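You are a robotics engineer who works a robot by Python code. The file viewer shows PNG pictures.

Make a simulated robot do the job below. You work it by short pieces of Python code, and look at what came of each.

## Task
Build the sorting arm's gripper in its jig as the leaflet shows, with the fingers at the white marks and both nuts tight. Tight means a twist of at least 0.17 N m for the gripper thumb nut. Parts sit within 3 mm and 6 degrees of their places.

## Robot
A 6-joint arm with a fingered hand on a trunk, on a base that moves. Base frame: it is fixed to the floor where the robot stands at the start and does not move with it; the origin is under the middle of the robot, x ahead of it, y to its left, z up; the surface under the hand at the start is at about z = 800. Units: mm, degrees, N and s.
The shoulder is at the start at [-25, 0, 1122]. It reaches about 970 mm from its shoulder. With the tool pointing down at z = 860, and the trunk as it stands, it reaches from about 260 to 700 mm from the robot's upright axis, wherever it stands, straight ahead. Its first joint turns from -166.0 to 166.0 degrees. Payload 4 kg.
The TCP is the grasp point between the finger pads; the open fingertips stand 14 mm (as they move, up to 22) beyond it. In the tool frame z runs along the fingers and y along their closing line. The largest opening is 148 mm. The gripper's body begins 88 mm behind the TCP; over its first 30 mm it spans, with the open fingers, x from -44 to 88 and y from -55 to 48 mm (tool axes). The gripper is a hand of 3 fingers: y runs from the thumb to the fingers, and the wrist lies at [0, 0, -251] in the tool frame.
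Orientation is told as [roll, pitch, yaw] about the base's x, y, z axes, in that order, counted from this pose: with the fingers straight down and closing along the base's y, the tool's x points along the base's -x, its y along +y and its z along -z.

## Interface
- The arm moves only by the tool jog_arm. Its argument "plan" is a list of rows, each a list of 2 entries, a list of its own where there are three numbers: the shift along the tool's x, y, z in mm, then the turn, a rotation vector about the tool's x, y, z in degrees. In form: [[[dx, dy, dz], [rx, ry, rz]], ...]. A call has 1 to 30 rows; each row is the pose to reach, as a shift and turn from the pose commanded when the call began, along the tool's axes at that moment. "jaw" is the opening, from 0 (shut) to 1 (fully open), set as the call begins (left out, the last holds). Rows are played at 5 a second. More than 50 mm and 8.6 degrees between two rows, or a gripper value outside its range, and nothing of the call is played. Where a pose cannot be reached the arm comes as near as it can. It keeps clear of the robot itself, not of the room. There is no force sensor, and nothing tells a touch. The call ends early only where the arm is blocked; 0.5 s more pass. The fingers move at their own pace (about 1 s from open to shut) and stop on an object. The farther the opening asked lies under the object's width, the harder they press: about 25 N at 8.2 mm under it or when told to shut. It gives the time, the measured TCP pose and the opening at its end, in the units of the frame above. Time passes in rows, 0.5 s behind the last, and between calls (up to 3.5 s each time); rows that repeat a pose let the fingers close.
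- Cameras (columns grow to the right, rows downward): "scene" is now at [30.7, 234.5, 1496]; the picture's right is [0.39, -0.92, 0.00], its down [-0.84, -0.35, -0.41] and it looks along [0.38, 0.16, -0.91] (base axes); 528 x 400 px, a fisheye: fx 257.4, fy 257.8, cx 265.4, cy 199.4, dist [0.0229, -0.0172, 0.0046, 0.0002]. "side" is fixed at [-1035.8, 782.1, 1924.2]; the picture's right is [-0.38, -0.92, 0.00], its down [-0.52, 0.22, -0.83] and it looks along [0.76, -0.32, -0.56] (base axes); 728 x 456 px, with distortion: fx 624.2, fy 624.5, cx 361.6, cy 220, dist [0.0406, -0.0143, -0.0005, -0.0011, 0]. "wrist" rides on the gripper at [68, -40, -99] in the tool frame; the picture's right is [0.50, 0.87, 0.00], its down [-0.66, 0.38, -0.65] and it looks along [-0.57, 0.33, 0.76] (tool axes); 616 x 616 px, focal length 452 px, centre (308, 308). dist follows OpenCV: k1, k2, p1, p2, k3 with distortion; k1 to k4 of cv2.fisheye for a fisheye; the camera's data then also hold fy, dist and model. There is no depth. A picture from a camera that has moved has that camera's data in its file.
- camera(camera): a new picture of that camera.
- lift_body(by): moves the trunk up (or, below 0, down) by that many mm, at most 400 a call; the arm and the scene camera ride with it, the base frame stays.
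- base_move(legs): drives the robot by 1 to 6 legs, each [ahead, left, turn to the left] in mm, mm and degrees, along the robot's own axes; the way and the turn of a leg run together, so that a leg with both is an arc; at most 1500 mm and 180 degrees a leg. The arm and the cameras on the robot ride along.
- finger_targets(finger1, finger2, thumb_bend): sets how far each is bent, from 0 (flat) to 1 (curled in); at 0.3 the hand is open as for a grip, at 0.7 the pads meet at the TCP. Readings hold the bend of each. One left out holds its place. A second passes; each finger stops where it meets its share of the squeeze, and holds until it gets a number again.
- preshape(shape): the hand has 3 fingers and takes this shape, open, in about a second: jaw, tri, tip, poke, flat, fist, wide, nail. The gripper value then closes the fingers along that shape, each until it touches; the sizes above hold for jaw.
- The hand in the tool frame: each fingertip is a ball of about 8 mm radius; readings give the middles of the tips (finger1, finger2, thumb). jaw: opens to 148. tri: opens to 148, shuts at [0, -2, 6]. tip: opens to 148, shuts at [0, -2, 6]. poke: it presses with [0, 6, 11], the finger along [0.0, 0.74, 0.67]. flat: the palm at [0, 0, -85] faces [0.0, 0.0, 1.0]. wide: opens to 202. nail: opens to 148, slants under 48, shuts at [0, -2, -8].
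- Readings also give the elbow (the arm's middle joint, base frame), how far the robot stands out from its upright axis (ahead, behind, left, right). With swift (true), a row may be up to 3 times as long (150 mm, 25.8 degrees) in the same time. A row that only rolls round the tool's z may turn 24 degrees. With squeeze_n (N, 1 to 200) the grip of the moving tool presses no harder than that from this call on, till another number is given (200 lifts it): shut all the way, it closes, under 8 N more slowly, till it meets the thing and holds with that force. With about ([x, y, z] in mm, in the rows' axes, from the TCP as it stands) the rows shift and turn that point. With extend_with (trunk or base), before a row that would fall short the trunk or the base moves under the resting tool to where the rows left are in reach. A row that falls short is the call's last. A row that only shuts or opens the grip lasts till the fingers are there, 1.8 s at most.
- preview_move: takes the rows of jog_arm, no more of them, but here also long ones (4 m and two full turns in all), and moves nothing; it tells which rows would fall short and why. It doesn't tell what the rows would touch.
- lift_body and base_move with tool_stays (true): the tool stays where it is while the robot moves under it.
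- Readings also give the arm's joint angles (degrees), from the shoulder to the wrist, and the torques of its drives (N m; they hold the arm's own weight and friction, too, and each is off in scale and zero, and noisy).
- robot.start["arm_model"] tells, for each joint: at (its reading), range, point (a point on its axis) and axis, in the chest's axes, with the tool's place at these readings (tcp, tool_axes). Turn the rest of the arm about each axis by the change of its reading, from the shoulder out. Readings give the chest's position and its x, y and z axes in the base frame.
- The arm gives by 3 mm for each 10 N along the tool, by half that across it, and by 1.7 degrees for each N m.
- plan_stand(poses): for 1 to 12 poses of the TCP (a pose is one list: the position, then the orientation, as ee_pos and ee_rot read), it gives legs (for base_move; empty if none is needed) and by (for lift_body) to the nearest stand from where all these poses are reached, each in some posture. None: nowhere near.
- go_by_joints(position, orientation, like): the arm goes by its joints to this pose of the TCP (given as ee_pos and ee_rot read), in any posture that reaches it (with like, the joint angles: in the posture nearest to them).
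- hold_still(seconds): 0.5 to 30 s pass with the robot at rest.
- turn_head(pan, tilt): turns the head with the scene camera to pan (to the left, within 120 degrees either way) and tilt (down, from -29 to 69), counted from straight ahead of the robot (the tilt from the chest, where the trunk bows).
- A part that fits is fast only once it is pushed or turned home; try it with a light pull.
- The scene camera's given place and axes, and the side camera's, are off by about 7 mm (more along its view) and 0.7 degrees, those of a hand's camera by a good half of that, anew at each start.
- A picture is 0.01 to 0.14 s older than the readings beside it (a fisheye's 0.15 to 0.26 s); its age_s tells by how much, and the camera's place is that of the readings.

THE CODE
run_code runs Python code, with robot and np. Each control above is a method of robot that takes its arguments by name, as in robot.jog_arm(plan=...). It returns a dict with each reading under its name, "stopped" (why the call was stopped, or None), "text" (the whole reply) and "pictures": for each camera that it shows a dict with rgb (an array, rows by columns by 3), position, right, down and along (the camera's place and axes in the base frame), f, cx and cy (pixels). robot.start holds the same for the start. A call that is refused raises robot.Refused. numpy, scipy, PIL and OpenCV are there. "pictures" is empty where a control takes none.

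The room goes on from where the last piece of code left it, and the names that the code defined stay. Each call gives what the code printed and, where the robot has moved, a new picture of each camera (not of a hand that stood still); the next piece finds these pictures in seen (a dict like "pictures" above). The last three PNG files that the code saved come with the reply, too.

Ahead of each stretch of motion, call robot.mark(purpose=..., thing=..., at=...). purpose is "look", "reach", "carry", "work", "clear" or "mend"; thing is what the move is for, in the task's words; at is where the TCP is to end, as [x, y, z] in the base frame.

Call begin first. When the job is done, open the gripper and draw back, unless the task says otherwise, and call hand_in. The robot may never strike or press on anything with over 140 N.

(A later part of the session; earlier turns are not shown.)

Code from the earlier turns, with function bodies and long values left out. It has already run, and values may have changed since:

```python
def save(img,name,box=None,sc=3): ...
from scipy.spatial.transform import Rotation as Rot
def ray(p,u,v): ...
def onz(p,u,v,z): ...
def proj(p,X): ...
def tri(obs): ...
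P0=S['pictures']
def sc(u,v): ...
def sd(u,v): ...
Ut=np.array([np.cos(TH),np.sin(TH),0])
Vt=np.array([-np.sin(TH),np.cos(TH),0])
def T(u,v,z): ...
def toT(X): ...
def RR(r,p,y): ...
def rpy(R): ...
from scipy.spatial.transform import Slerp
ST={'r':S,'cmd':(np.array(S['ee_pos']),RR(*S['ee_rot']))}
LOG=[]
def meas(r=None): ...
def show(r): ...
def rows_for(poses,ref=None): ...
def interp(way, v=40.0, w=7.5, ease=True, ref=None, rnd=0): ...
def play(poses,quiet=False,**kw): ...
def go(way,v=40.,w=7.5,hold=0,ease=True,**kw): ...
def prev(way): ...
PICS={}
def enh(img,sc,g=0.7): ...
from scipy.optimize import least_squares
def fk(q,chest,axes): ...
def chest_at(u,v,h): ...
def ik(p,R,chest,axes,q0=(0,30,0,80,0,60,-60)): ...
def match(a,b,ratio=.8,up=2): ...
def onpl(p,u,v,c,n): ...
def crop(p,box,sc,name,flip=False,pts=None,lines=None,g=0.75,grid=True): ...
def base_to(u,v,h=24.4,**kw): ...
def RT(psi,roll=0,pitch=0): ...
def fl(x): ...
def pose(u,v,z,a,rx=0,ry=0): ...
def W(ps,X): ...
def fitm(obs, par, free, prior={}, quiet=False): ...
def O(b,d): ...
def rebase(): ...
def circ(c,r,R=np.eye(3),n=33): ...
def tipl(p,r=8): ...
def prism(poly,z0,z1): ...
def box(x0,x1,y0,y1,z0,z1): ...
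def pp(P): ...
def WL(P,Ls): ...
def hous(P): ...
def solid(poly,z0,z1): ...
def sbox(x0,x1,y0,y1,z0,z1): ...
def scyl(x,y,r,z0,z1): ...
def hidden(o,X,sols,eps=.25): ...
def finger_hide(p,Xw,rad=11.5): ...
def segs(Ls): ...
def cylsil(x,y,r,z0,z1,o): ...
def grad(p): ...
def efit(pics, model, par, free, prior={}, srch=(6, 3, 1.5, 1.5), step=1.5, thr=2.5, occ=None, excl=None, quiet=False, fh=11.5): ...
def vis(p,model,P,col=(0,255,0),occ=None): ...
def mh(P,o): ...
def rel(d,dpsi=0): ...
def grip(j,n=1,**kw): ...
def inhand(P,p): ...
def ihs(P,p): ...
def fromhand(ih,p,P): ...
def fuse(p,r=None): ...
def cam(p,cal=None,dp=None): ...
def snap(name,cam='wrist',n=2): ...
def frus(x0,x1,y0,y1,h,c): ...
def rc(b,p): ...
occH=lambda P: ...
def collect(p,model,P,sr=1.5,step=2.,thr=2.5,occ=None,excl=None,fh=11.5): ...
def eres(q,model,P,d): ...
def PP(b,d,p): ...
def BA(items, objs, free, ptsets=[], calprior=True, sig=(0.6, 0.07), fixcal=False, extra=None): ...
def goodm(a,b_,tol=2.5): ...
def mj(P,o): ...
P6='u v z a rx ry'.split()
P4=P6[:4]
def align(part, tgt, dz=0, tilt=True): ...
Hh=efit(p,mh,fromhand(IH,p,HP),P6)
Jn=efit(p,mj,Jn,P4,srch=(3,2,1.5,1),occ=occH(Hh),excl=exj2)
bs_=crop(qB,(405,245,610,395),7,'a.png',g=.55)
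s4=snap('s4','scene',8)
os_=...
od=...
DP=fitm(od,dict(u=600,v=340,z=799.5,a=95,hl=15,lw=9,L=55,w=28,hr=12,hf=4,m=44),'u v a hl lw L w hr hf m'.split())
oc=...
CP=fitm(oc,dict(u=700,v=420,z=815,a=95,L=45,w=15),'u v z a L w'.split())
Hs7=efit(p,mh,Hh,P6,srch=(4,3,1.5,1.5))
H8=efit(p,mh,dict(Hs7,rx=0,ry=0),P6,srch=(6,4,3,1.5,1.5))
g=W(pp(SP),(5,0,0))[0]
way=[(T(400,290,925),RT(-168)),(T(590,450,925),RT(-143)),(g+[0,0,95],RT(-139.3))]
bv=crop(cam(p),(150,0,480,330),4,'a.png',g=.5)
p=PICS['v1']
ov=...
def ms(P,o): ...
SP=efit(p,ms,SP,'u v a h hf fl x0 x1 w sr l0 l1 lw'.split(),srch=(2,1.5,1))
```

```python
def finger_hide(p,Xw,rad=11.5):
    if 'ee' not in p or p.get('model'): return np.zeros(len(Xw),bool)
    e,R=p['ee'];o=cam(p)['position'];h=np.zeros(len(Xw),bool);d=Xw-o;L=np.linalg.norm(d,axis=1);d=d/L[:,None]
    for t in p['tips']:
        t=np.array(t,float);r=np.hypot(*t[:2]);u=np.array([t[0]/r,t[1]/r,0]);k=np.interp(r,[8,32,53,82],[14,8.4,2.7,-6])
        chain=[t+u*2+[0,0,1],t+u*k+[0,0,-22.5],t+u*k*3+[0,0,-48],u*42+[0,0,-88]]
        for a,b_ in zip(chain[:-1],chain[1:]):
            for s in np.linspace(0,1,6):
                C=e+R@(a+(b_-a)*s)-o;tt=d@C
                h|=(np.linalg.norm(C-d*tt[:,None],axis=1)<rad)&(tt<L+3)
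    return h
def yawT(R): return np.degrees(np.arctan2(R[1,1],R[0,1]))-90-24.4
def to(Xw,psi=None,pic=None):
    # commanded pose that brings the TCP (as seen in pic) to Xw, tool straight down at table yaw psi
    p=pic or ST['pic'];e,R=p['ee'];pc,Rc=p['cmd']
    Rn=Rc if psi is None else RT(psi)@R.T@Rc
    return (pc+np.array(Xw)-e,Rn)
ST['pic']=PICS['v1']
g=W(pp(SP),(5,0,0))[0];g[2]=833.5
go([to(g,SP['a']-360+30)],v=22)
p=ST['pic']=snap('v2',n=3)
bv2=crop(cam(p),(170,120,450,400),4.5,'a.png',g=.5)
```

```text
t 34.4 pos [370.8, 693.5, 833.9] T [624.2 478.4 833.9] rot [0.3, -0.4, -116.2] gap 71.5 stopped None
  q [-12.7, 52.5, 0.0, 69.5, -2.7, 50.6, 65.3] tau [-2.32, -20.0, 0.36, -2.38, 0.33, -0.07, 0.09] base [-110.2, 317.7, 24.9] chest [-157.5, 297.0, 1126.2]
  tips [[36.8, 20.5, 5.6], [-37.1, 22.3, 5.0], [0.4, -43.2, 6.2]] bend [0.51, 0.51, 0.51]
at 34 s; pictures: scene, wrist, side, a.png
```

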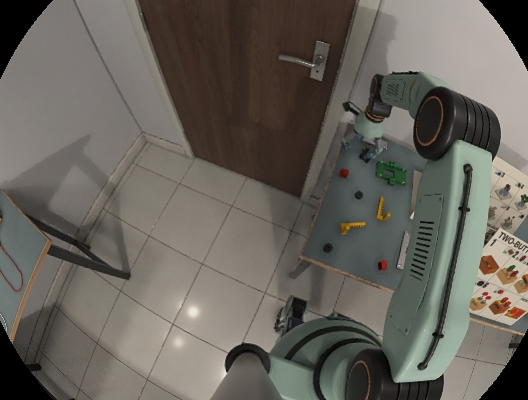

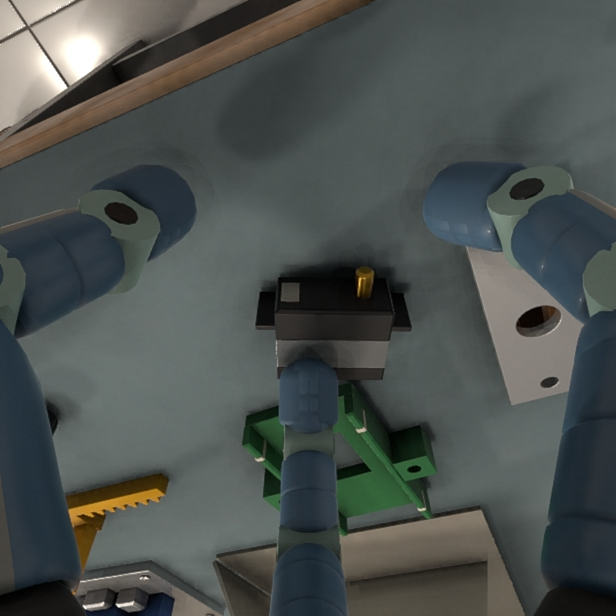

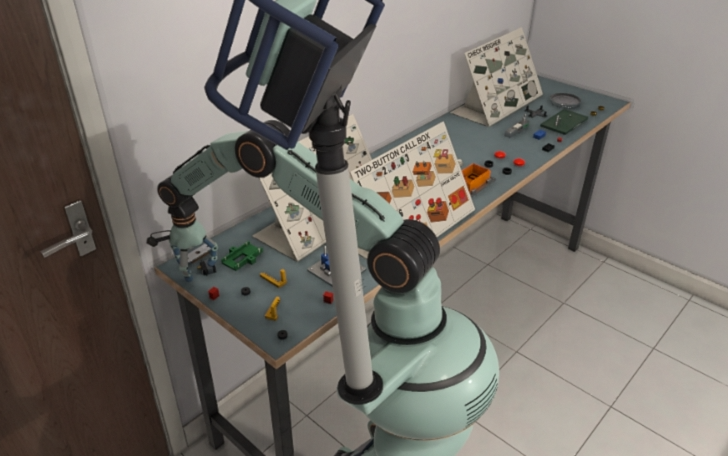

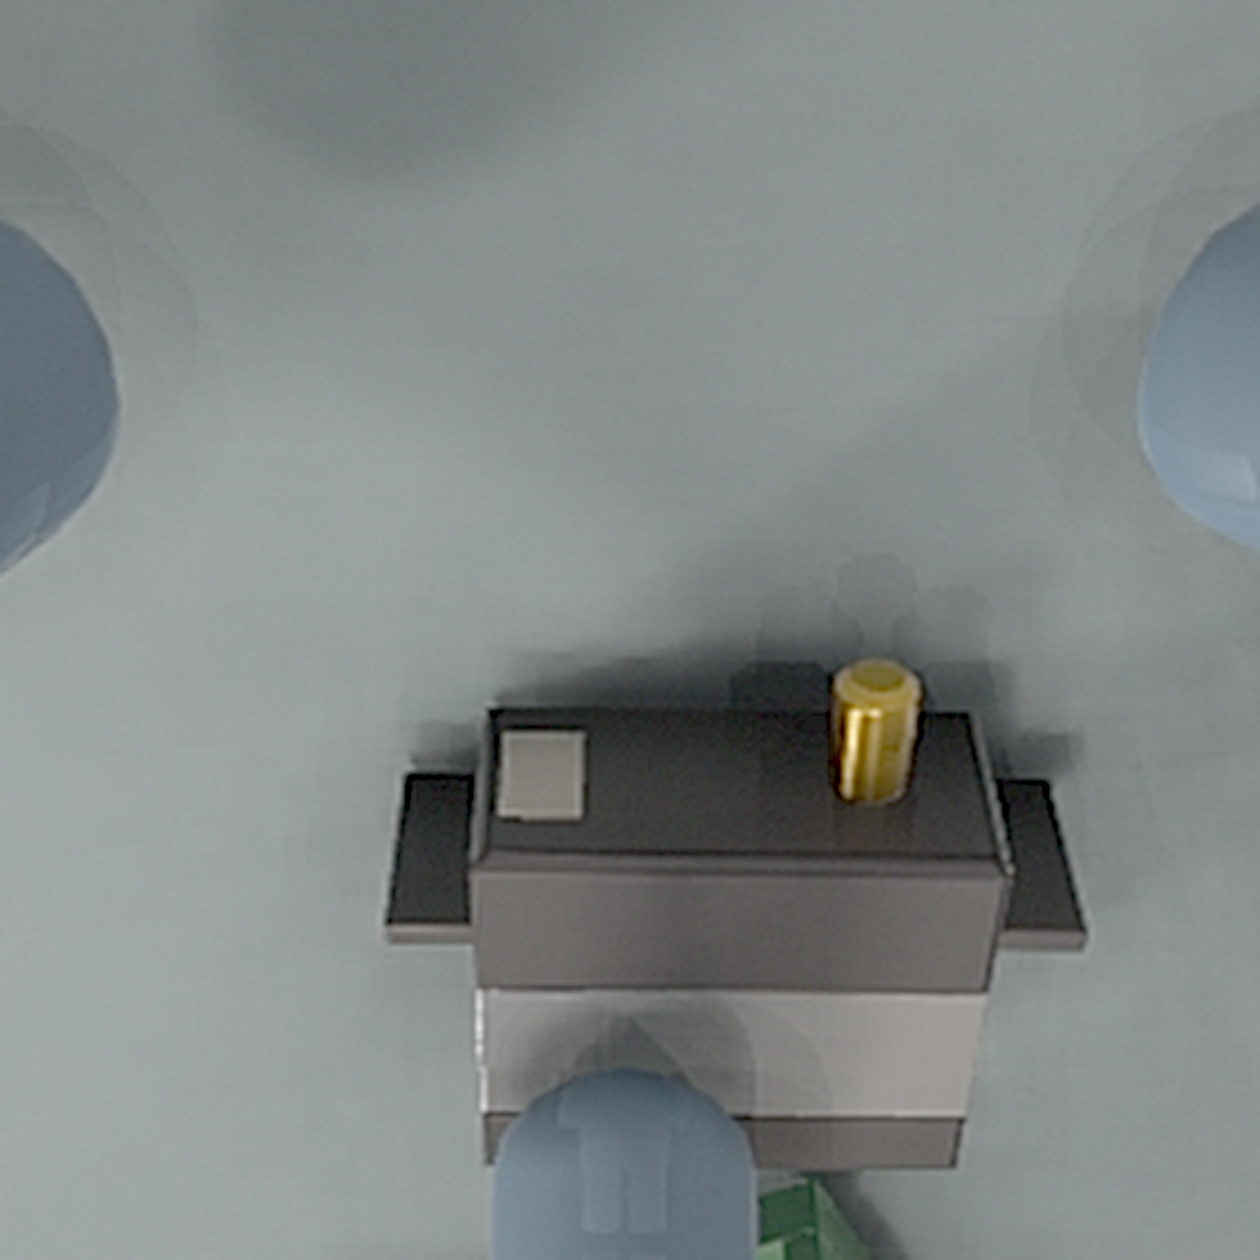

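```python
print(np.round(np.array(rows_for(interp([ST['cmd']],v=22,ref=PICS['v1']['cmd']),ref=PICS['v1']['cmd'])).reshape(-1,6),1))
p=PICS['v2']
def pp(P):
    a,B_=pose(P['u'],P['v'],P['z'],P['a'],P.get('rx',0),P.get('ry',0))
    if P.get('lie'): B_=B_@Rot.from_euler('x',P['lie'],degrees=True).as_matrix()
    return a,B_
def fitm(obs,par,free,prior={},quiet=False):
    cs={id(o[0]):cam(o[0]) for o in obs};ex=[compile(o[3],'','eval') for o in obs]
    def f(x):
        P=dict(par);P.update(zip(free,x));ps=pp(P)
        r=[proj(cs[id(o[0])],W(ps,eval(e,{'np':np},P)))[0]-o[1:3] for o,e in zip(obs,ex)]
        return np.r_[np.ravel(r),[(P[k]-m)/s*.3 for k,(m,s) in prior.items()]]
    s=least_squares(f,[par.get(k,0.) for k in free],loss='soft_l1',f_scale=.7)
    P=dict(par);P.update(zip(free,map(float,s.x)));r=s.fun[:2*len(obs)].reshape(-1,2)
    if not quiet:
        sg=np.sqrt(np.diag(np.linalg.pinv(s.jac.T@s.jac)))*max(r.std(),.2)
        print(', '.join('%s=%.2f(%.2f)'%(k,P[k],g) for k,g in zip(free,sg)),'rms %.2f'%r.std(),'worst',[(int(i),round(float(np.linalg.norm(r[i])),1)) for i in np.argsort(-np.linalg.norm(r,axis=1))[:3]])
    return P
# lying: +y is up (lie=+90), z toward the camera side
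ol=PP(bv2,{'x0-fl,w,hf':(1086,932),'x1+fl,w,hf':(387,926),'x0-fl,-w,hf':(1048,782),'x1+fl,-w,hf':(405,774),'x0-fl,w,hf-ft':(1084,949),'x1+fl,w,hf-ft':(387,942),
 '0,0,hs':(877,675),'x0+ch,w-ch,h':(993,857),'x1-ch,w-ch,h':(487,853),'x0+ch,-w+ch,h':(968,714),'x1-ch,-w+ch,h':(491,709),'x0+.5,w,bz':(957,1167),'x1-.5,w,bz':(486,1163),'x0+.5,w,h-ch':(1005,877),'x1-.5,w,h-ch':(478,872),
 'l0,-lw,h':(586,732),'l0,lw,h':(584,818),'l1,-lw,h':(503,731),'l1,lw,h':(497,817)},p)
SL=dict(SP,u=610,v=420,z=809.5,a=159.4,lie=90,x0=-10,x1=30,w=10,h=35,hf=29,ft=2.5,ch=1.2,bz=1.5,hs=44,fl=7)
SL=fitm(ol,SL,'u v z a x0 w h hf ft ch hs fl l0 l1 lw x1'.split(),prior={'x0':(-10,.3),'z':(809.5,.5)})
```

```text
[[-0.6 -0.2 10.7  0.   0.   0.2]
 [-1.7 -0.6 32.1  0.   0.1  0.6]
 [-2.8 -1.  53.5  0.   0.1  1. ]
 [-3.4 -1.1 64.2  0.   0.1  1.2]]
u=621.50(0.34), v=419.80(1.03), z=809.54(0.92), a=158.45(0.21), x0=-10.22(0.23), w=9.63(0.16), h=35.90(0.41), hf=28.55(0.43), ft=1.32(0.33), ch=1.19(0.15), hs=45.91(0.50), fl=6.53(0.16), l0=21.66(0.29), l1=28.23(0.32), lw=5.25(0.23), x1=30.14(0.34) rms 0.56 worst [(8, 1.4), (7, 1.2), (10, 1.1)]
at 34 s; pictures: none, as the robot has not moved
```

```python
def Rax(az,deg):
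    # lean the hand's body toward table azimuth az
    ax=T(-np.sin(np.radians(az)),np.cos(np.radians(az)),0);return Rot.from_rotvec(ax*np.radians(deg)).as_matrix()
g=W(pp(SL),(12,3,32))[0]+[0,0,5.7];print(toT(g))
r=ST['r']
for nm,off in(('thumb',90-360),('f1',-150),('f2',-30)):
    psi=SL['a']-90+off
    q,e,_=ik(g,RT(psi),r['chest position'],r['chest axes'],q0=(-10,50,0,70,0,50,-psi-76));print(nm,psi,q,round(e,1))
    for az in(135,150):
        dpsi=az-(SL['a']+90);R1=Rax(az,75)@RT(psi+dpsi);qq=q
        sl=Slerp([0,1],Rot.from_matrix([RT(psi),R1]))
        for t in np.linspace(0,1,9): qq,e,pts=ik(T(625,480,900 if t<1 else 835),sl(t).as_matrix(),r['chest position'],r['chest axes'],q0=qq)
        print('   ',az,qq,round(e,1),toT(pts[3]),toT(pts[5]))
print(RT(0)[:,2],toT(Rax(135,75)@RT(0)[:,2]*100))
crop(cam(PICS['v2']),(200,200,616,540),3,'a.png',g=.6,lines=WL(DP,box(-DP['L'],DP['L'],-DP['w'],DP['w'],0,DP['hr']))+WL(CP,box(-CP['L'],CP['L'],-CP['w'],CP['w'],0,0)));
```

```text
[622.1 454.  818.2]
thumb -201.54777227127562 [-10.4  52.7   0.   72.2  -1.9  47.5 123.6] 0.0
    135 [-33.4  66.    0.   83.3 -95.7  75.6 334.6] 0.0 [ 319.   534.9 1198.6] [453.7 651.2 899.9]
    150 [ -31.1   61.7    0.    97.2 -114.8   72.1  344.7] 0.0 [ 322.1  517.8 1224.4] [415.3 601.1 899.9]
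f1 -81.54777227127562 [-10.4  52.7   0.   72.2  -1.9  47.5   3.6] 0.0
    135 [-33.4  66.    0.   83.3 -95.7  75.6 214.6] 0.0 [ 319.   534.9 1198.6] [453.8 651.3 899.9]
    150 [ -31.1   61.7    0.    97.2 -114.8   72.1  224.7] 0.0 [ 322.1  517.8 1224.4] [415.3 601.1 899.9]
f2 38.45222772872438 [ -10.4   52.7    0.    72.2   -1.9   47.5 -116.4] 0.0
    135 [-33.4  66.    0.   83.3 -95.7  75.6  94.6] 0.0 [ 319.   534.9 1198.5] [453.8 651.3 899.8]
    150 [ -31.1   61.8    0.    97.2 -114.8   72.1  104.7] 0.0 [ 322.1  517.8 1224.3] [415.3 601.1 899.8]
[ 0.  0. -1.] [ 68.3 -68.3 -25.9]
at 34 s; pictures: a.png
```

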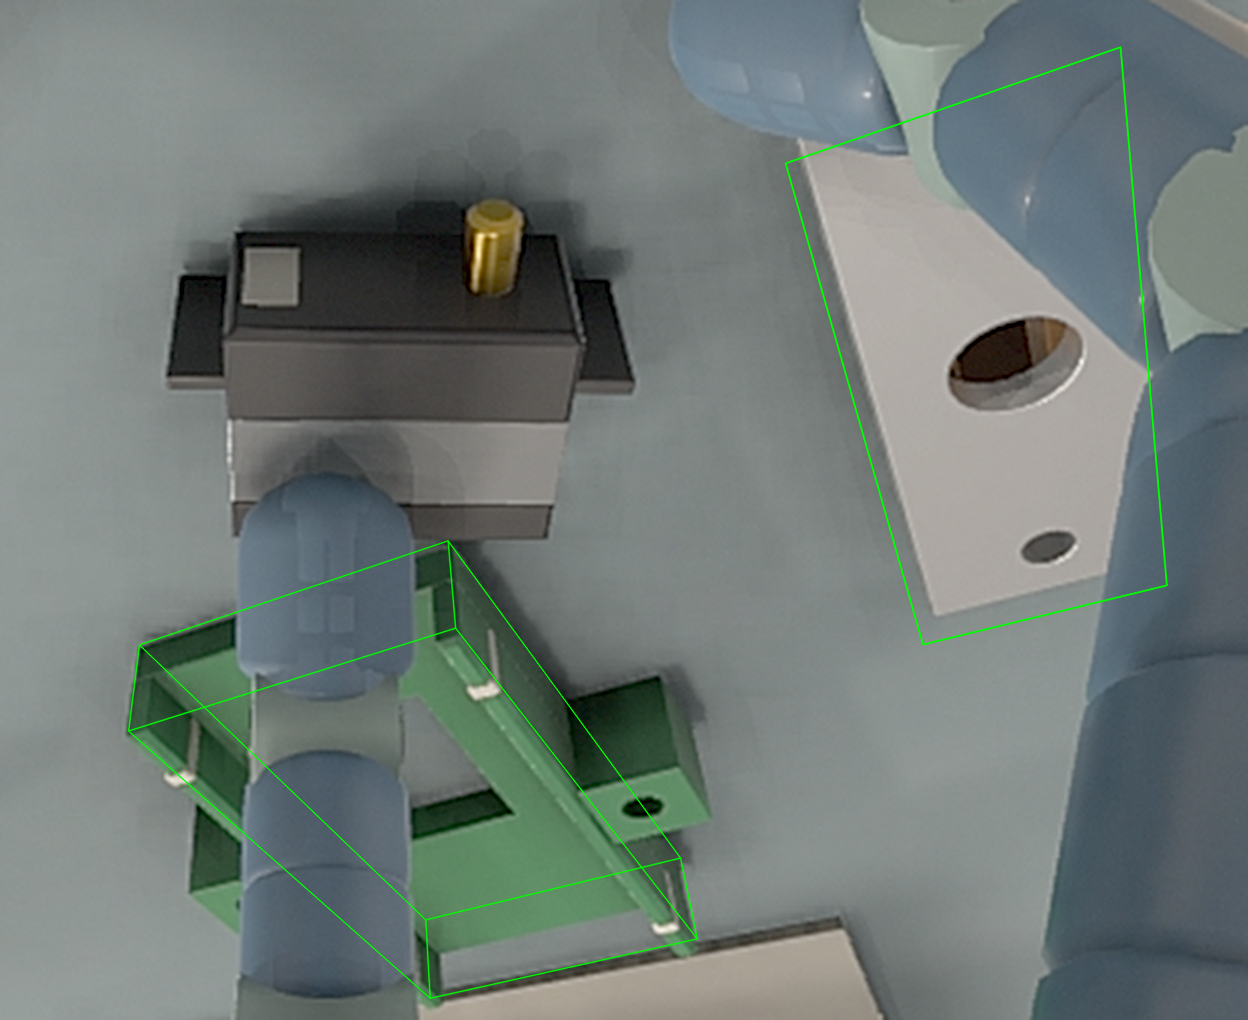

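```python
robot.mark(purpose='mend',thing='gripper servo',at=fl(g))
psi=SL['a']-360
w2=to(g+[0,0,24],psi)
go([rel((0,0,14))+(14,),(w2[0]+[0,0,4],RT(-195)@RT(psi).T@w2[1]),w2],v=25,w=8.3)
p=ST['pic']=snap('v3',n=3)
def ms(P,o):
    x0,x1,w,h,hf,f_,ch=[P[k] for k in('x0','x1','w','h','hf','fl','ch')];ft=P['ft'];bz=P['bz']
    sol=[sbox(x0,x1,-w,w,bz,h-ch),sbox(x0+ch,x1-ch,-w+ch,w-ch,0,h),sbox(x0-f_,x1+f_,-w,w,hf-ft,hf),scyl(0,0,P['sr'],h,P['hs']-1)]
    Ls=box(x0+ch,x1-ch,-w+ch,w-ch,h,h)[:1]+box(x0,x1,-w,w,h-ch,h-ch)[:1]+box(x0,x1,-w,w,bz,bz)[:1]+[np.array([[x,y,bz],[x,y,hf-3]]) for x in(x0+.2,x1-.2) for y in(-w+.2,w-.2)]
    for xa,xb in((x0,x0-f_),(x1,x1+f_)):
        for z in(hf,hf-ft): Ls.append(np.array([[xa,-w,z],[xb,-w,z],[xb,w,z],[xa,w,z]]))
    Ls+=cylsil(0,0,P['sr'],h+1,P['hs']-1.5,o)+[circ((0,0,P['hs']),P['sr']-1.2,n=13)]
    Ls+=box(P['l0'],P['l1'],-P['lw'],P['lw'],h,h)[:1]
    return Ls,sol
SL.update(ft=2,sr=3)
SL2=efit(p,ms,SL,['u','v','a'],srch=(8,5,3,2,1))
crop(cam(p),(170,120,450,400),4,'a.png',g=.5,lines=vis(p,ms,SL2));
```

```text
t 36.9 pos [377.6, 672.8, 839.7] T [621.8 456.7 839.7] rot [-0.4, 0.5, -177.2] gap 70.3 stopped None
  q [-10.4, 50.1, 0.0, 73.5, -1.8, 48.1, 123.5] tau [-1.17, -23.16, 0.23, -3.67, 0.12, 0.1, 0.04] base [-110.2, 317.7, 24.9] chest [-157.0, 297.4, 1126.2]
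  tips [[36.8, 20.5, 5.6], [-37.2, 20.5, 6.0], [0.4, -43.2, 6.2]] bend [0.51, 0.51, 0.51]
u=621.47(0.07), v=419.80(0.03), a=157.84(0.09) | n 247 med 0.43
at 37 s; pictures: scene, wrist, side, a.png
```

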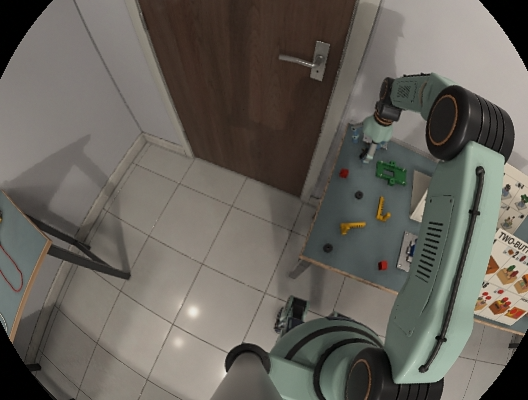

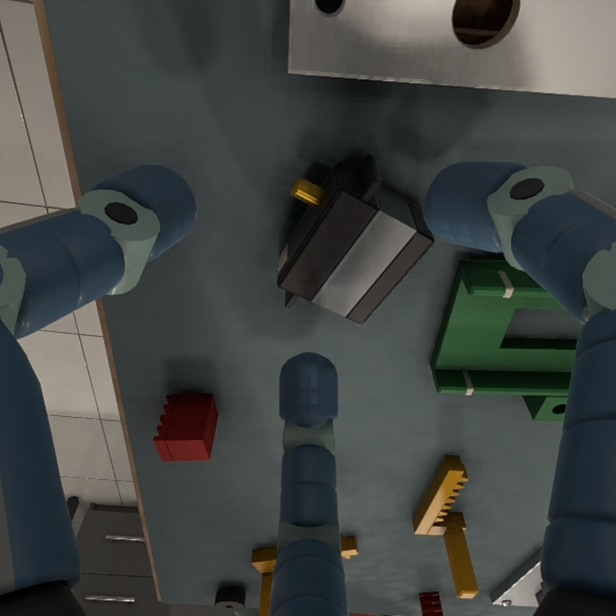

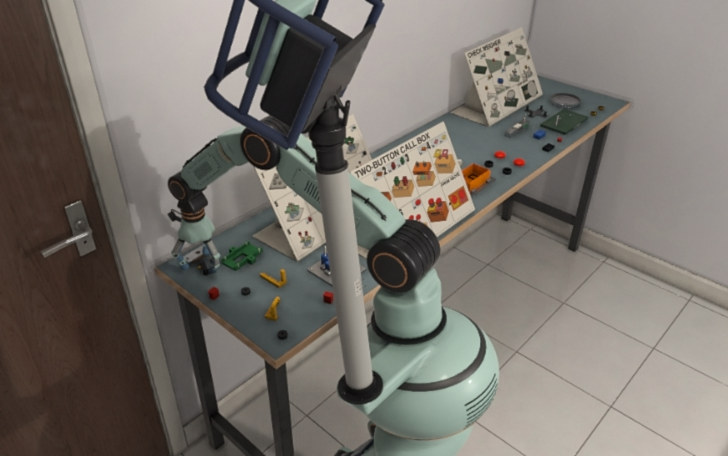

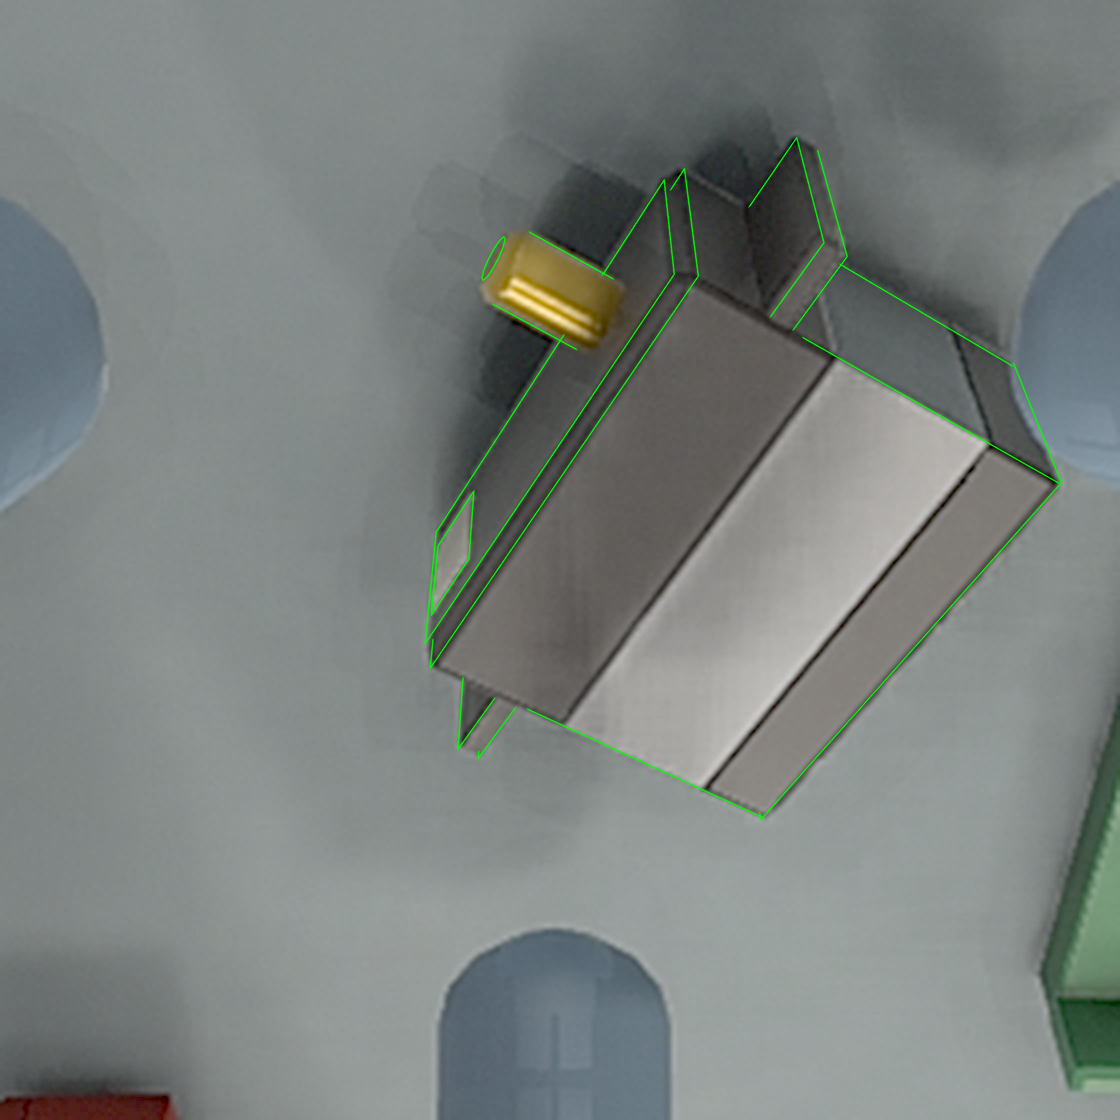

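```python
SL=SL2
g=W(pp(SL),(12,3,32))[0]+[0,0,6]
go([to(g,SL['a']-360)],v=12)
p=ST['pic']=snap('v4',n=2)
S4=efit(p,ms,SL,['u','v','z','a'],srch=(6,3,2,1));print(*ihs(S4,p))
t,_=inhand(S4,p)
if abs(t[0]-12)<2.5 and abs(t[1]-32)<2.5:
    grip(0.0,n=4,squeeze_n=15)
    p=ST['pic']=snap('v5',n=2)
    S5=efit(p,ms,S4,P6,srch=(8,6,3,2,1));print(*ihs(S5,p))
    crop(cam(p),(170,120,450,400),4,'a.png',g=.5,lines=vis(p,ms,S5));
```

```text
t 37.6 pos [377.2, 670.5, 820.7] T [620.5 454.8 820.7] rot [0.0, 0.1, -177.6] gap 70.3 stopped None
  q [-10.4, 52.4, 0.0, 72.3, -1.9, 47.5, 124.1] tau [-1.57, -23.05, 0.22, -3.79, 0.08, 0.1, -0.01] base [-110.2, 317.7, 24.9] chest [-157.0, 297.4, 1126.1]
  tips [[36.8, 20.5, 5.6], [-37.2, 20.5, 6.0], [0.4, -43.2, 6.2]] bend [0.51, 0.51, 0.51]
u=622.51(0.10), v=420.30(0.03), z=811.62(0.11), a=158.31(0.07) | n 214 med 0.22
[13.6 31.7  8.9] [ 0.1  0.4 90. ]
t 41.1 pos [377.1, 670.4, 820.8] T [620.4 454.7 820.8] rot [-0.1, 0.1, -177.5] gap 26.0 stopped None
  q [-10.4, 52.4, 0.0, 72.4, -1.9, 47.4, 124.1] tau [-1.76, -23.24, 0.36, -3.79, 0.11, 0.15, 0.05] base [-110.2, 317.7, 24.9] chest [-157.0, 297.4, 1126.1]
  tips [[25.6, 14.9, 5.7], [-24.1, 14.3, 5.5], [-0.1, -6.7, 3.9]] bend [0.58, 0.6, 0.69]
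u=619.42(0.20), v=419.53(0.06), z=810.90(0.19), a=156.89(0.10), rx=-2.11(0.24), ry=-0.25(0.26) | n 132 med 0.22
[11.2 33.5  9.5] [ 0.3 -1.1 88. ]
at 41 s; pictures: scene, wrist, side, a.png
```

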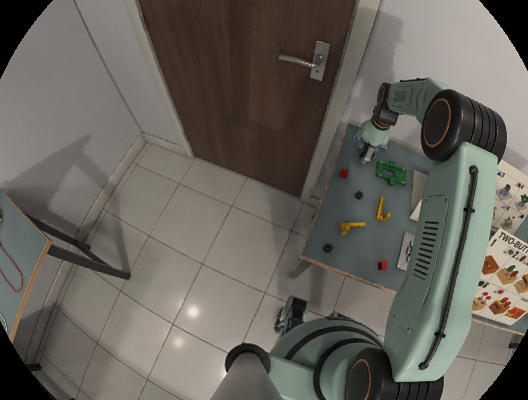

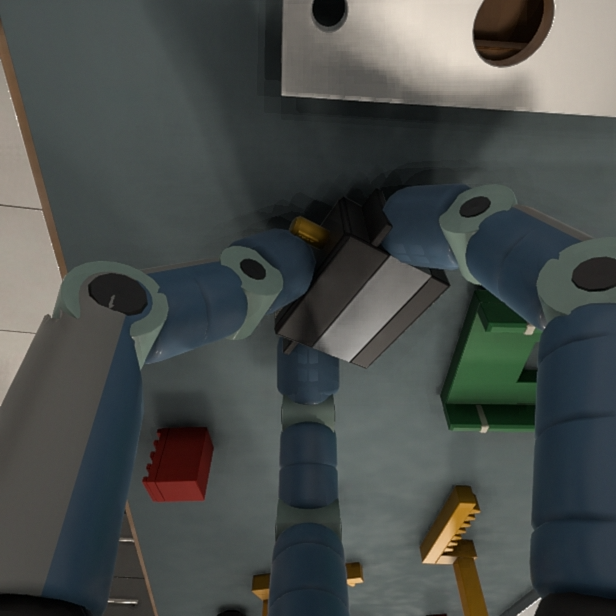

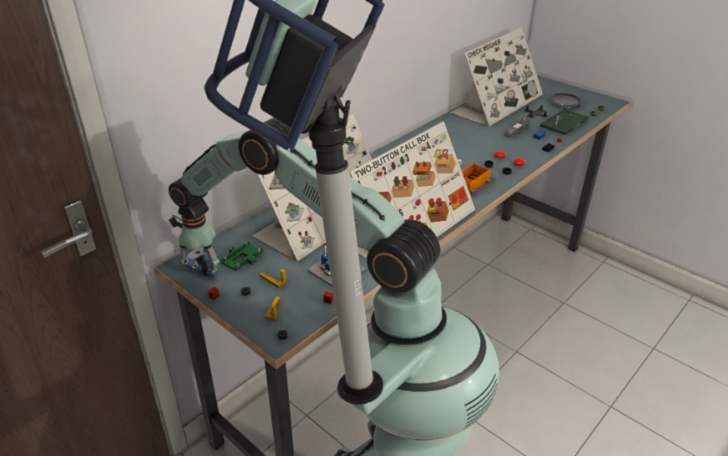

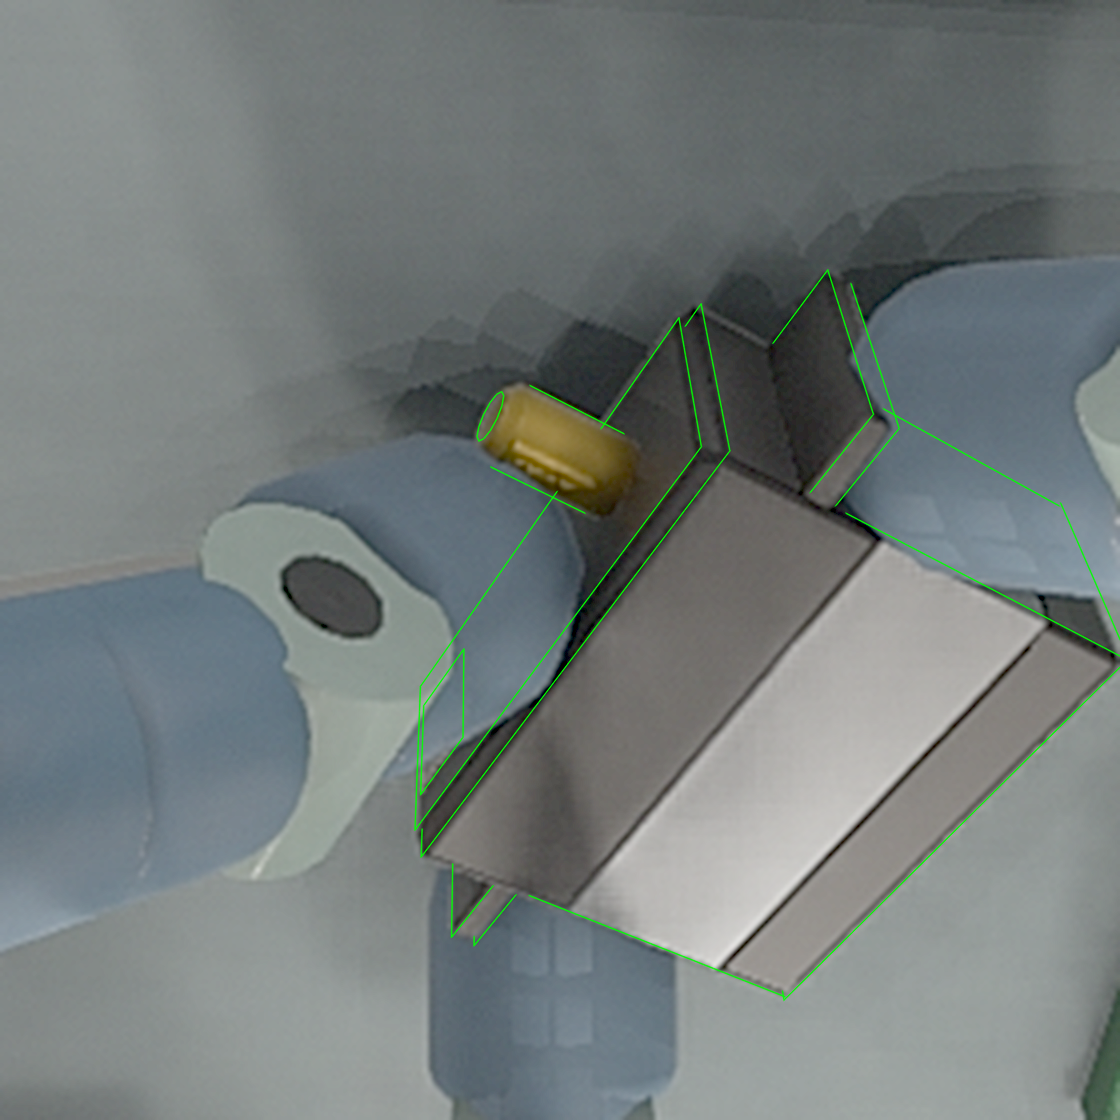

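```python
IHs=inhand(S5,PICS['v5'])
def handsph(tips):
    sp=[]
    for t in tips:
        t=np.array(t,float);r=np.hypot(*t[:2]);u=np.array([t[0]/r,t[1]/r,0]);k=np.interp(r,[8,32,53,82],[14,8.4,2.7,-6])
        chain=[t,t+u*k+[0,0,-22.5],t+u*k*3+[0,0,-48],u*42+[0,0,-90]]
        for a,b_ in zip(chain[:-1],chain[1:]):
            for s in np.linspace(0,1,4): sp.append(np.r_[a+(b_-a)*s,11.5 if (s>0 or a is not chain[0]) else 10])
    for z in(-98,-115,-135):
        for a in np.arange(0,360,30): sp.append([42*np.cos(np.radians(a)),42*np.sin(np.radians(a)),z,12])
    sp+=[[0,0,-180,50],[0,0,-215,55],[0,0,-251,65],[72,-42,-108,22]]
    return np.array(sp,float)
OBST={'padA':(514,498,18,823),'deckL':(586,385,32,816),'nutA':(470,431,13,811),'coverL':(690,452,22,816),'rackA':(426,332,12,848),'rackB':(341,444,12,848)}
def clear(poses,tips,obst=None,tz=800.5):
    sp=handsph(tips);best={}
    for i,(p_,R_) in enumerate(poses):
        X=sp[:,:3]@R_.T+p_;Xt=np.c_[X@Ut,X@Vt,X[:,2]];rr=sp[:,3]
        d={'table':(Xt[:,2]-rr-tz).min(),'wall':(755-Xt[:,0]-rr).min()}
        for k,(u,v,r,h) in (OBST if obst is None else obst).items():
            d[k]=(np.hypot(np.maximum(np.hypot(Xt[:,0]-u,Xt[:,1]-v)-r,0),np.maximum(Xt[:,2]-h,0))-rr).min()
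        for k,(a,b_,vl,vr) in {'leafG':((459,805),(607,1070),250,-172),'leafC':((250,805),(392,1068),103,-315)}.items():
            a=np.array(a,float);b_=np.array(b_,float);t=np.clip((Xt[:,[0,2]]-a)@(b_-a)/((b_-a)@(b_-a)),0,1)
            dd=np.linalg.norm(Xt[:,[0,2]]-(a+t[:,None]*(b_-a)),axis=1);d[k]=(np.hypot(dd,np.maximum(np.maximum(Xt[:,1]-vl,vr-Xt[:,1]),0))-rr).min()
        for k,v in d.items():
            if k not in best or v<best[k][0]: best[k]=(round(float(v),1),i)
    print({k:v for k,v in best.items() if v[0]<60})
az=138;R1=Rax(az,75)@RT(az-90)
cs_=np.array([[x,y,z] for x in(-9,29) for y in(-10,10) for z in(1,36)])
off=(cs_@IHs[1].T+IHs[0])@R1.T
ctr=R1@(IHs[0]+IHs[1]@[10,0,0])
Pf=T(628,476,0)-[ctr[0],ctr[1],0]+[0,0,800.5-off[:,2].min()];print('final TCP',toT(Pf),'servo up',toT(R1@IHs[1][:,2]*100))
r=ST['r'];ch,ax=r['chest position'],r['chest axes']
Pa=meas()[0]+[0,0,75];qa,e,_=ik(Pa,meas()[1],ch,ax,q0=r['joint angles']);Pb=Pf+[0,0,60];qb,e,_=ik(Pb,R1,ch,ax,q0=(-33,60,0,83,-96,76,-25));print(qa,qb,e)
path=[(Pa+(Pb-Pa)*t,fk(qa+(qb-qa)*t,ch,ax)[1]) for t in np.linspace(0,1,9)[1:-1]]+[(Pb,R1)]
q=qa
for p_,R_ in path: q,e,_=ik(p_,R_,ch,ax,q0=q);print(q,round(e,1),round(np.degrees(np.arccos(-R_[2,2]))))
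clear(path,r['fingertips']);clear([(Pf,R1)],r['fingertips']);clear([(Pf,R1)],[[33,19,6],[-32,18.5,6],[0,-37,6]])
dcmd=ST['cmd'][0]-meas()[0]
way=[(ST['cmd'][0]+[0,0,12],ST['cmd'][1],12),(Pa+dcmd,ST['cmd'][1])]+[(p_+dcmd,R_) for p_,R_ in path]+[(Pf+dcmd+[0,0,16],R1,20)]
prev(way);print(len(interp(way,v=35,w=8.3)))
```

```text
final TCP [628.4 477.2 836.8] servo up [ 15.4 -16.4  97.4]
[-10.7  44.8   0.   73.7  -1.8  53.7 124. ] [-33.2  56.6   0.   91.6 -98.4  74.1 -26.6] 1.7053025658242404e-13
[-14.8  49.2   0.   65.8 -12.9  63.6 104.5] 0.0 11
[-18.9  53.2   0.   60.1 -23.1  71.2  82.8] 0.0 22
[-22.7  56.3   0.   57.7 -33.5  75.8  60.4] 0.0 32
[-26.2  58.    0.   59.5 -44.3  77.3  38.9] 0.0 42
[-29.2  58.3   0.   64.9 -55.8  76.5  19.3] 0.0 52
[-31.6  57.9   0.   72.8 -68.5  74.9   2. ] 0.0 60
[-33.   57.2   0.   82.  -82.6  73.6 -13.1] 0.0 68
[-33.2  56.6   0.   91.6 -98.4  74.1 -26.6] 0.0 75
{'table': (57.8, 5), 'wall': (40.5, 0), 'padA': (47.3, 6)}
{'table': (8.2, 0), 'padA': (4.0, 0), 'deckL': (34.5, 0), 'coverL': (29.5, 0)}
{'table': (5.7, 0), 'padA': (3.6, 0), 'deckL': (28.3, 0), 'coverL': (30.4, 0)}
would fall short: row 15, 16, 17 (row 15: the arm is stretched; short by 5.0 mm and 277.0 degrees; another posture of the arm reaches the last pose; with extend_with the robot looks for a place from which the rows are in reach)
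fingertips at the last pose, as now bent (base frame): [[370.0, 669.0, 835.0], [385.0, 717.0, 836.0], [382.0, 692.0, 857.0]]
36
at 41 s; pictures: scene, wrist, side
```

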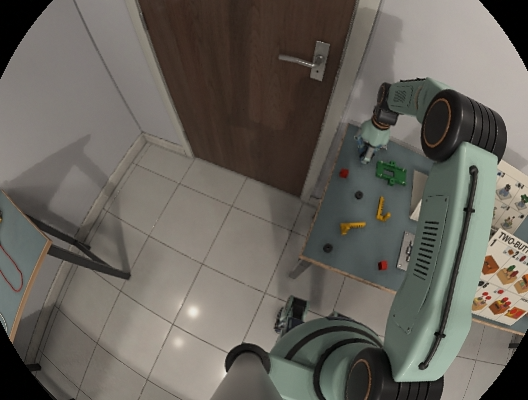

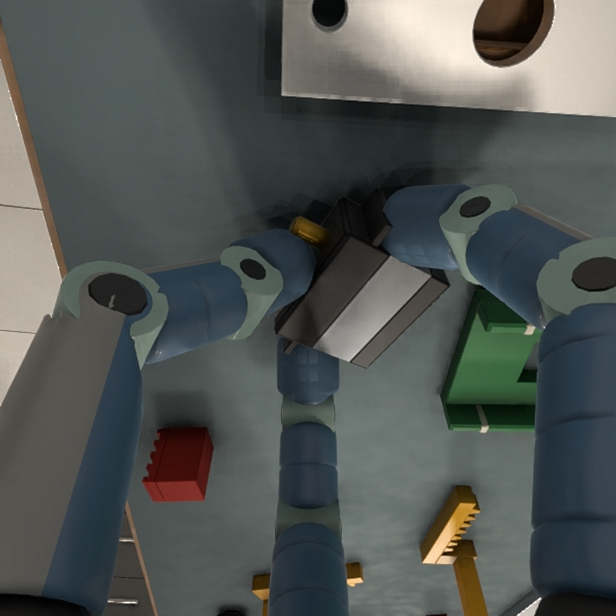

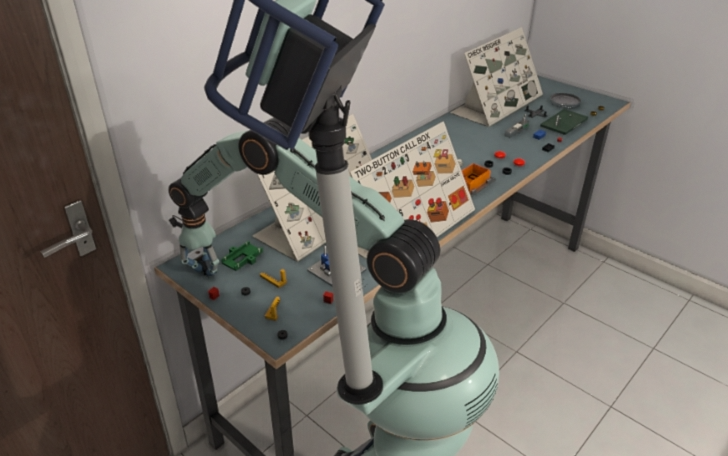

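```python
def rows_for(poses,ref=None):
    p0,Ra=ref or ST['cmd'];out=[];last=np.zeros(3)
    for p,R in poses:
        v=Rot.from_matrix(Ra.T@R).as_rotvec(degrees=True);a=np.linalg.norm(v)
        if a>1e-6: v=min([v,v*(a-360)/a],key=lambda x:np.linalg.norm(x-last))
        last=v;out.append([fl(Ra.T@(p-p0)),fl(v)])
    return out
def chunks(poses):
    out=[];cur=[];ref=ST['cmd'];n=int(np.ceil(len(poses)/np.ceil(len(poses)/30)))
    for ps in poses:
        a=np.array(rows_for(cur+[ps],ref))
        dv=np.linalg.norm(a[-1,1]-a[-2,1]) if len(a)>1 else 0
        if cur and (len(cur)>=n or (dv>8.55 and np.linalg.norm(a[-1,1,:2])>.5)): out.append(cur);ref=cur[-1];cur=[]
        cur.append(ps)
    return out+[cur]
def play(poses,quiet=False,**kw):
    for ch_ in chunks(poses):
        r=robot.jog_arm(plan=rows_for(ch_),**kw); ST['r']=r; LOG.append(r)
        if r['stopped']:
            print('STOP',r['text']); ST['cmd']=meas(r); break
        ST['cmd']=ch_[-1]
    if not quiet: show(r)
    return r
az=127;R1=Rax(az,75)@RT(az-90)
off=(cs_@IHs[1].T+IHs[0])@R1.T;ctr=R1@(IHs[0]+IHs[1]@[10,0,0])
Pf=T(626,474,0)-[ctr[0],ctr[1],0]+[0,0,800.5-off[:,2].min()]
Pb=Pf+[0,0,55];qb,e,_=ik(Pb,R1,ch,ax,q0=(-33,60,0,83,-96,76,-25));print(qa,qb,e)
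path=[(Pa+(Pb-Pa)*t,fk(qa+(qb-qa)*t,ch,ax)[1]) for t in np.linspace(0,1,9)[1:-1]]+[(Pb,R1)]
clear(path,r['fingertips']);clear([(Pf,R1)],[[33,19,6],[-32,18.5,6],[0,-37,6]])
way=[(ST['cmd'][0]+[0,0,12],ST['cmd'][1],12),(Pa+dcmd-[0,0,25],ST['cmd'][1])]+[(p_+dcmd,R_) for p_,R_ in path]+[(Pf+dcmd+[0,0,16],R1,20)]
prev(way);print([len(c_) for c_ in chunks(interp(way,v=35,w=7.8))])
```

```text
[-10.7  44.8   0.   73.7  -1.8  53.7 124. ] [-33.8  61.2   0.   80.2 -86.8  79.4 -32.9] 2.2737367544323206e-13
{'table': (55.0, 5), 'wall': (40.2, 0), 'padA': (47.1, 6), 'coverL': (58.9, 3)}
{'table': (5.7, 0), 'padA': (9.0, 0), 'deckL': (29.1, 0), 'coverL': (23.8, 0)}
every row is in reach
fingertips at the last pose, as now bent (base frame): [[364.0, 668.0, 835.0], [388.0, 712.0, 836.0], [381.0, 689.0, 857.0]]
[18, 18]
at 41 s; pictures: scene, wrist, side
```

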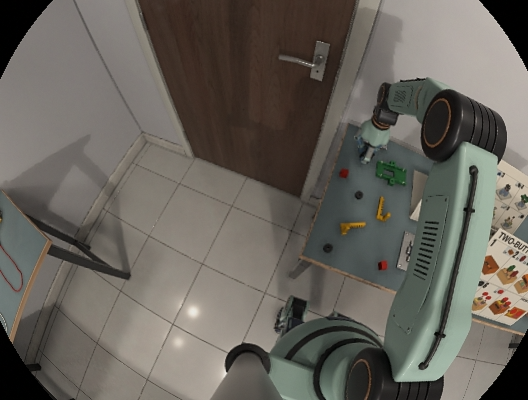

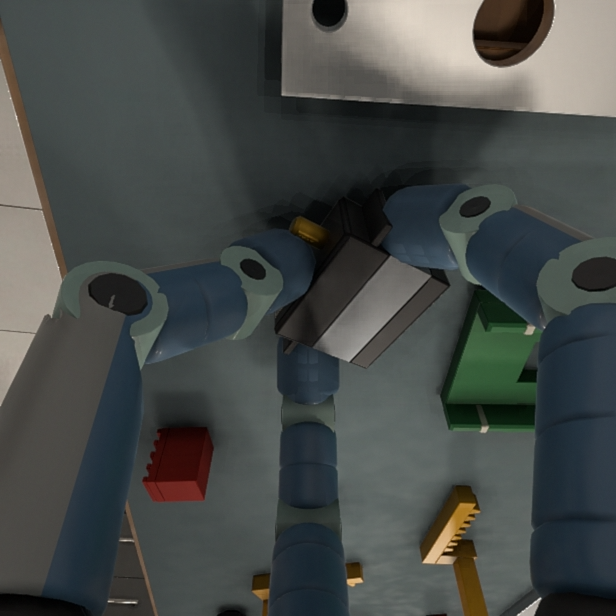

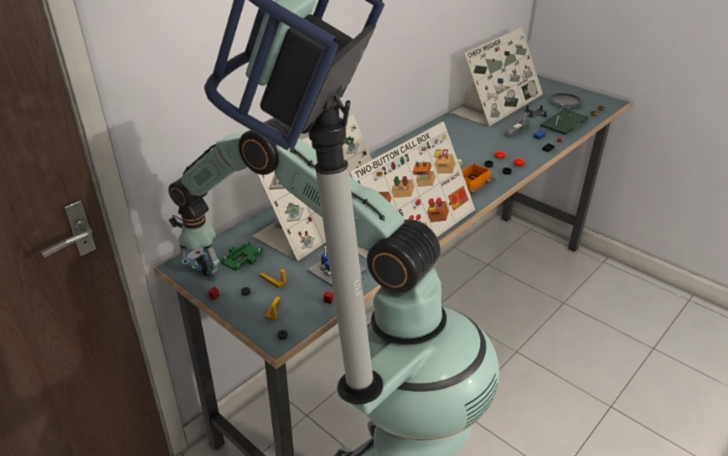

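```python
Xh,e=tri([(s4,313,62),(P0['side'],82,236)]);print('door handle',toT(Xh),e, min(np.linalg.norm(p_+R_@[0,0,-251]-Xh) for p_,R_ in path))
robot.mark(purpose='mend',thing='gripper servo',at=fl(Pf))
go(way,v=35,w=7.8)
p=ST['pic']=snap('v6',n=2)
def inh(P,p,model,free=P6,**kw): pass
def fromhand(ih,p,P):
    e,R=p['ee'];a=e+R@ih[0];B_=R@ih[1];Bz=Rot.from_euler('z',-24.4,degrees=True).as_matrix()@B_
    yaw=np.degrees(np.arctan2(Bz[1,0]-Bz[0,1],Bz[0,0]+Bz[1,1]));rv=Rot.from_matrix(Rot.from_euler('z',-yaw,degrees=True).as_matrix()@Bz).as_rotvec(degrees=True)
    t=toT(a);return dict(P,u=t[0],v=t[1],z=t[2],a=yaw,rx=rv[0],ry=rv[1],lie=0)
S6=efit(p,ms,fromhand(IHs,p,S5),P6,srch=(6,3,2,1));print(*ihs(S6,p))
print('lowest',W(pp(S6),cs_)[:,2])
crop(cam(p),(170,120,480,400),3.5,'a.png',g=.5,lines=vis(p,ms,S6));
```

```text
door handle [ 713.5  699.3 1039.3] [0.68, 0.68] 132.64026354618684
t 49.2 pos [376.6, 691.2, 849.8] T [628.5 473.9 849.8] rot [-75.2, 0.1, 61.2] gap 26.5 stopped None
  q [-33.1, 67.0, 0.0, 75.8, -87.5, 79.2, -31.4] tau [-3.15, -23.84, 0.24, -2.48, -0.42, 0.87, 0.03] base [-110.2, 317.7, 24.9] chest [-157.0, 297.3, 1126.2]
  tips [[25.7, 12.3, 4.6], [-24.1, 12.4, 5.3], [0.0, -7.7, 5.1]] bend [0.59, 0.6, 0.68]
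u=620.03(0.27), v=466.90(0.10), z=816.05(0.18), a=36.34(0.34), rx=15.00(0.21), ry=-0.14(0.16) | n 105 med 0.21
[11.  32.3  8.8] [-0.4 -0.3 90.2]
lowest [814.4 848.2 819.6 853.4 814.5 848.3 819.7 853.5]
at 49 s; pictures: scene, wrist, side, a.png
```

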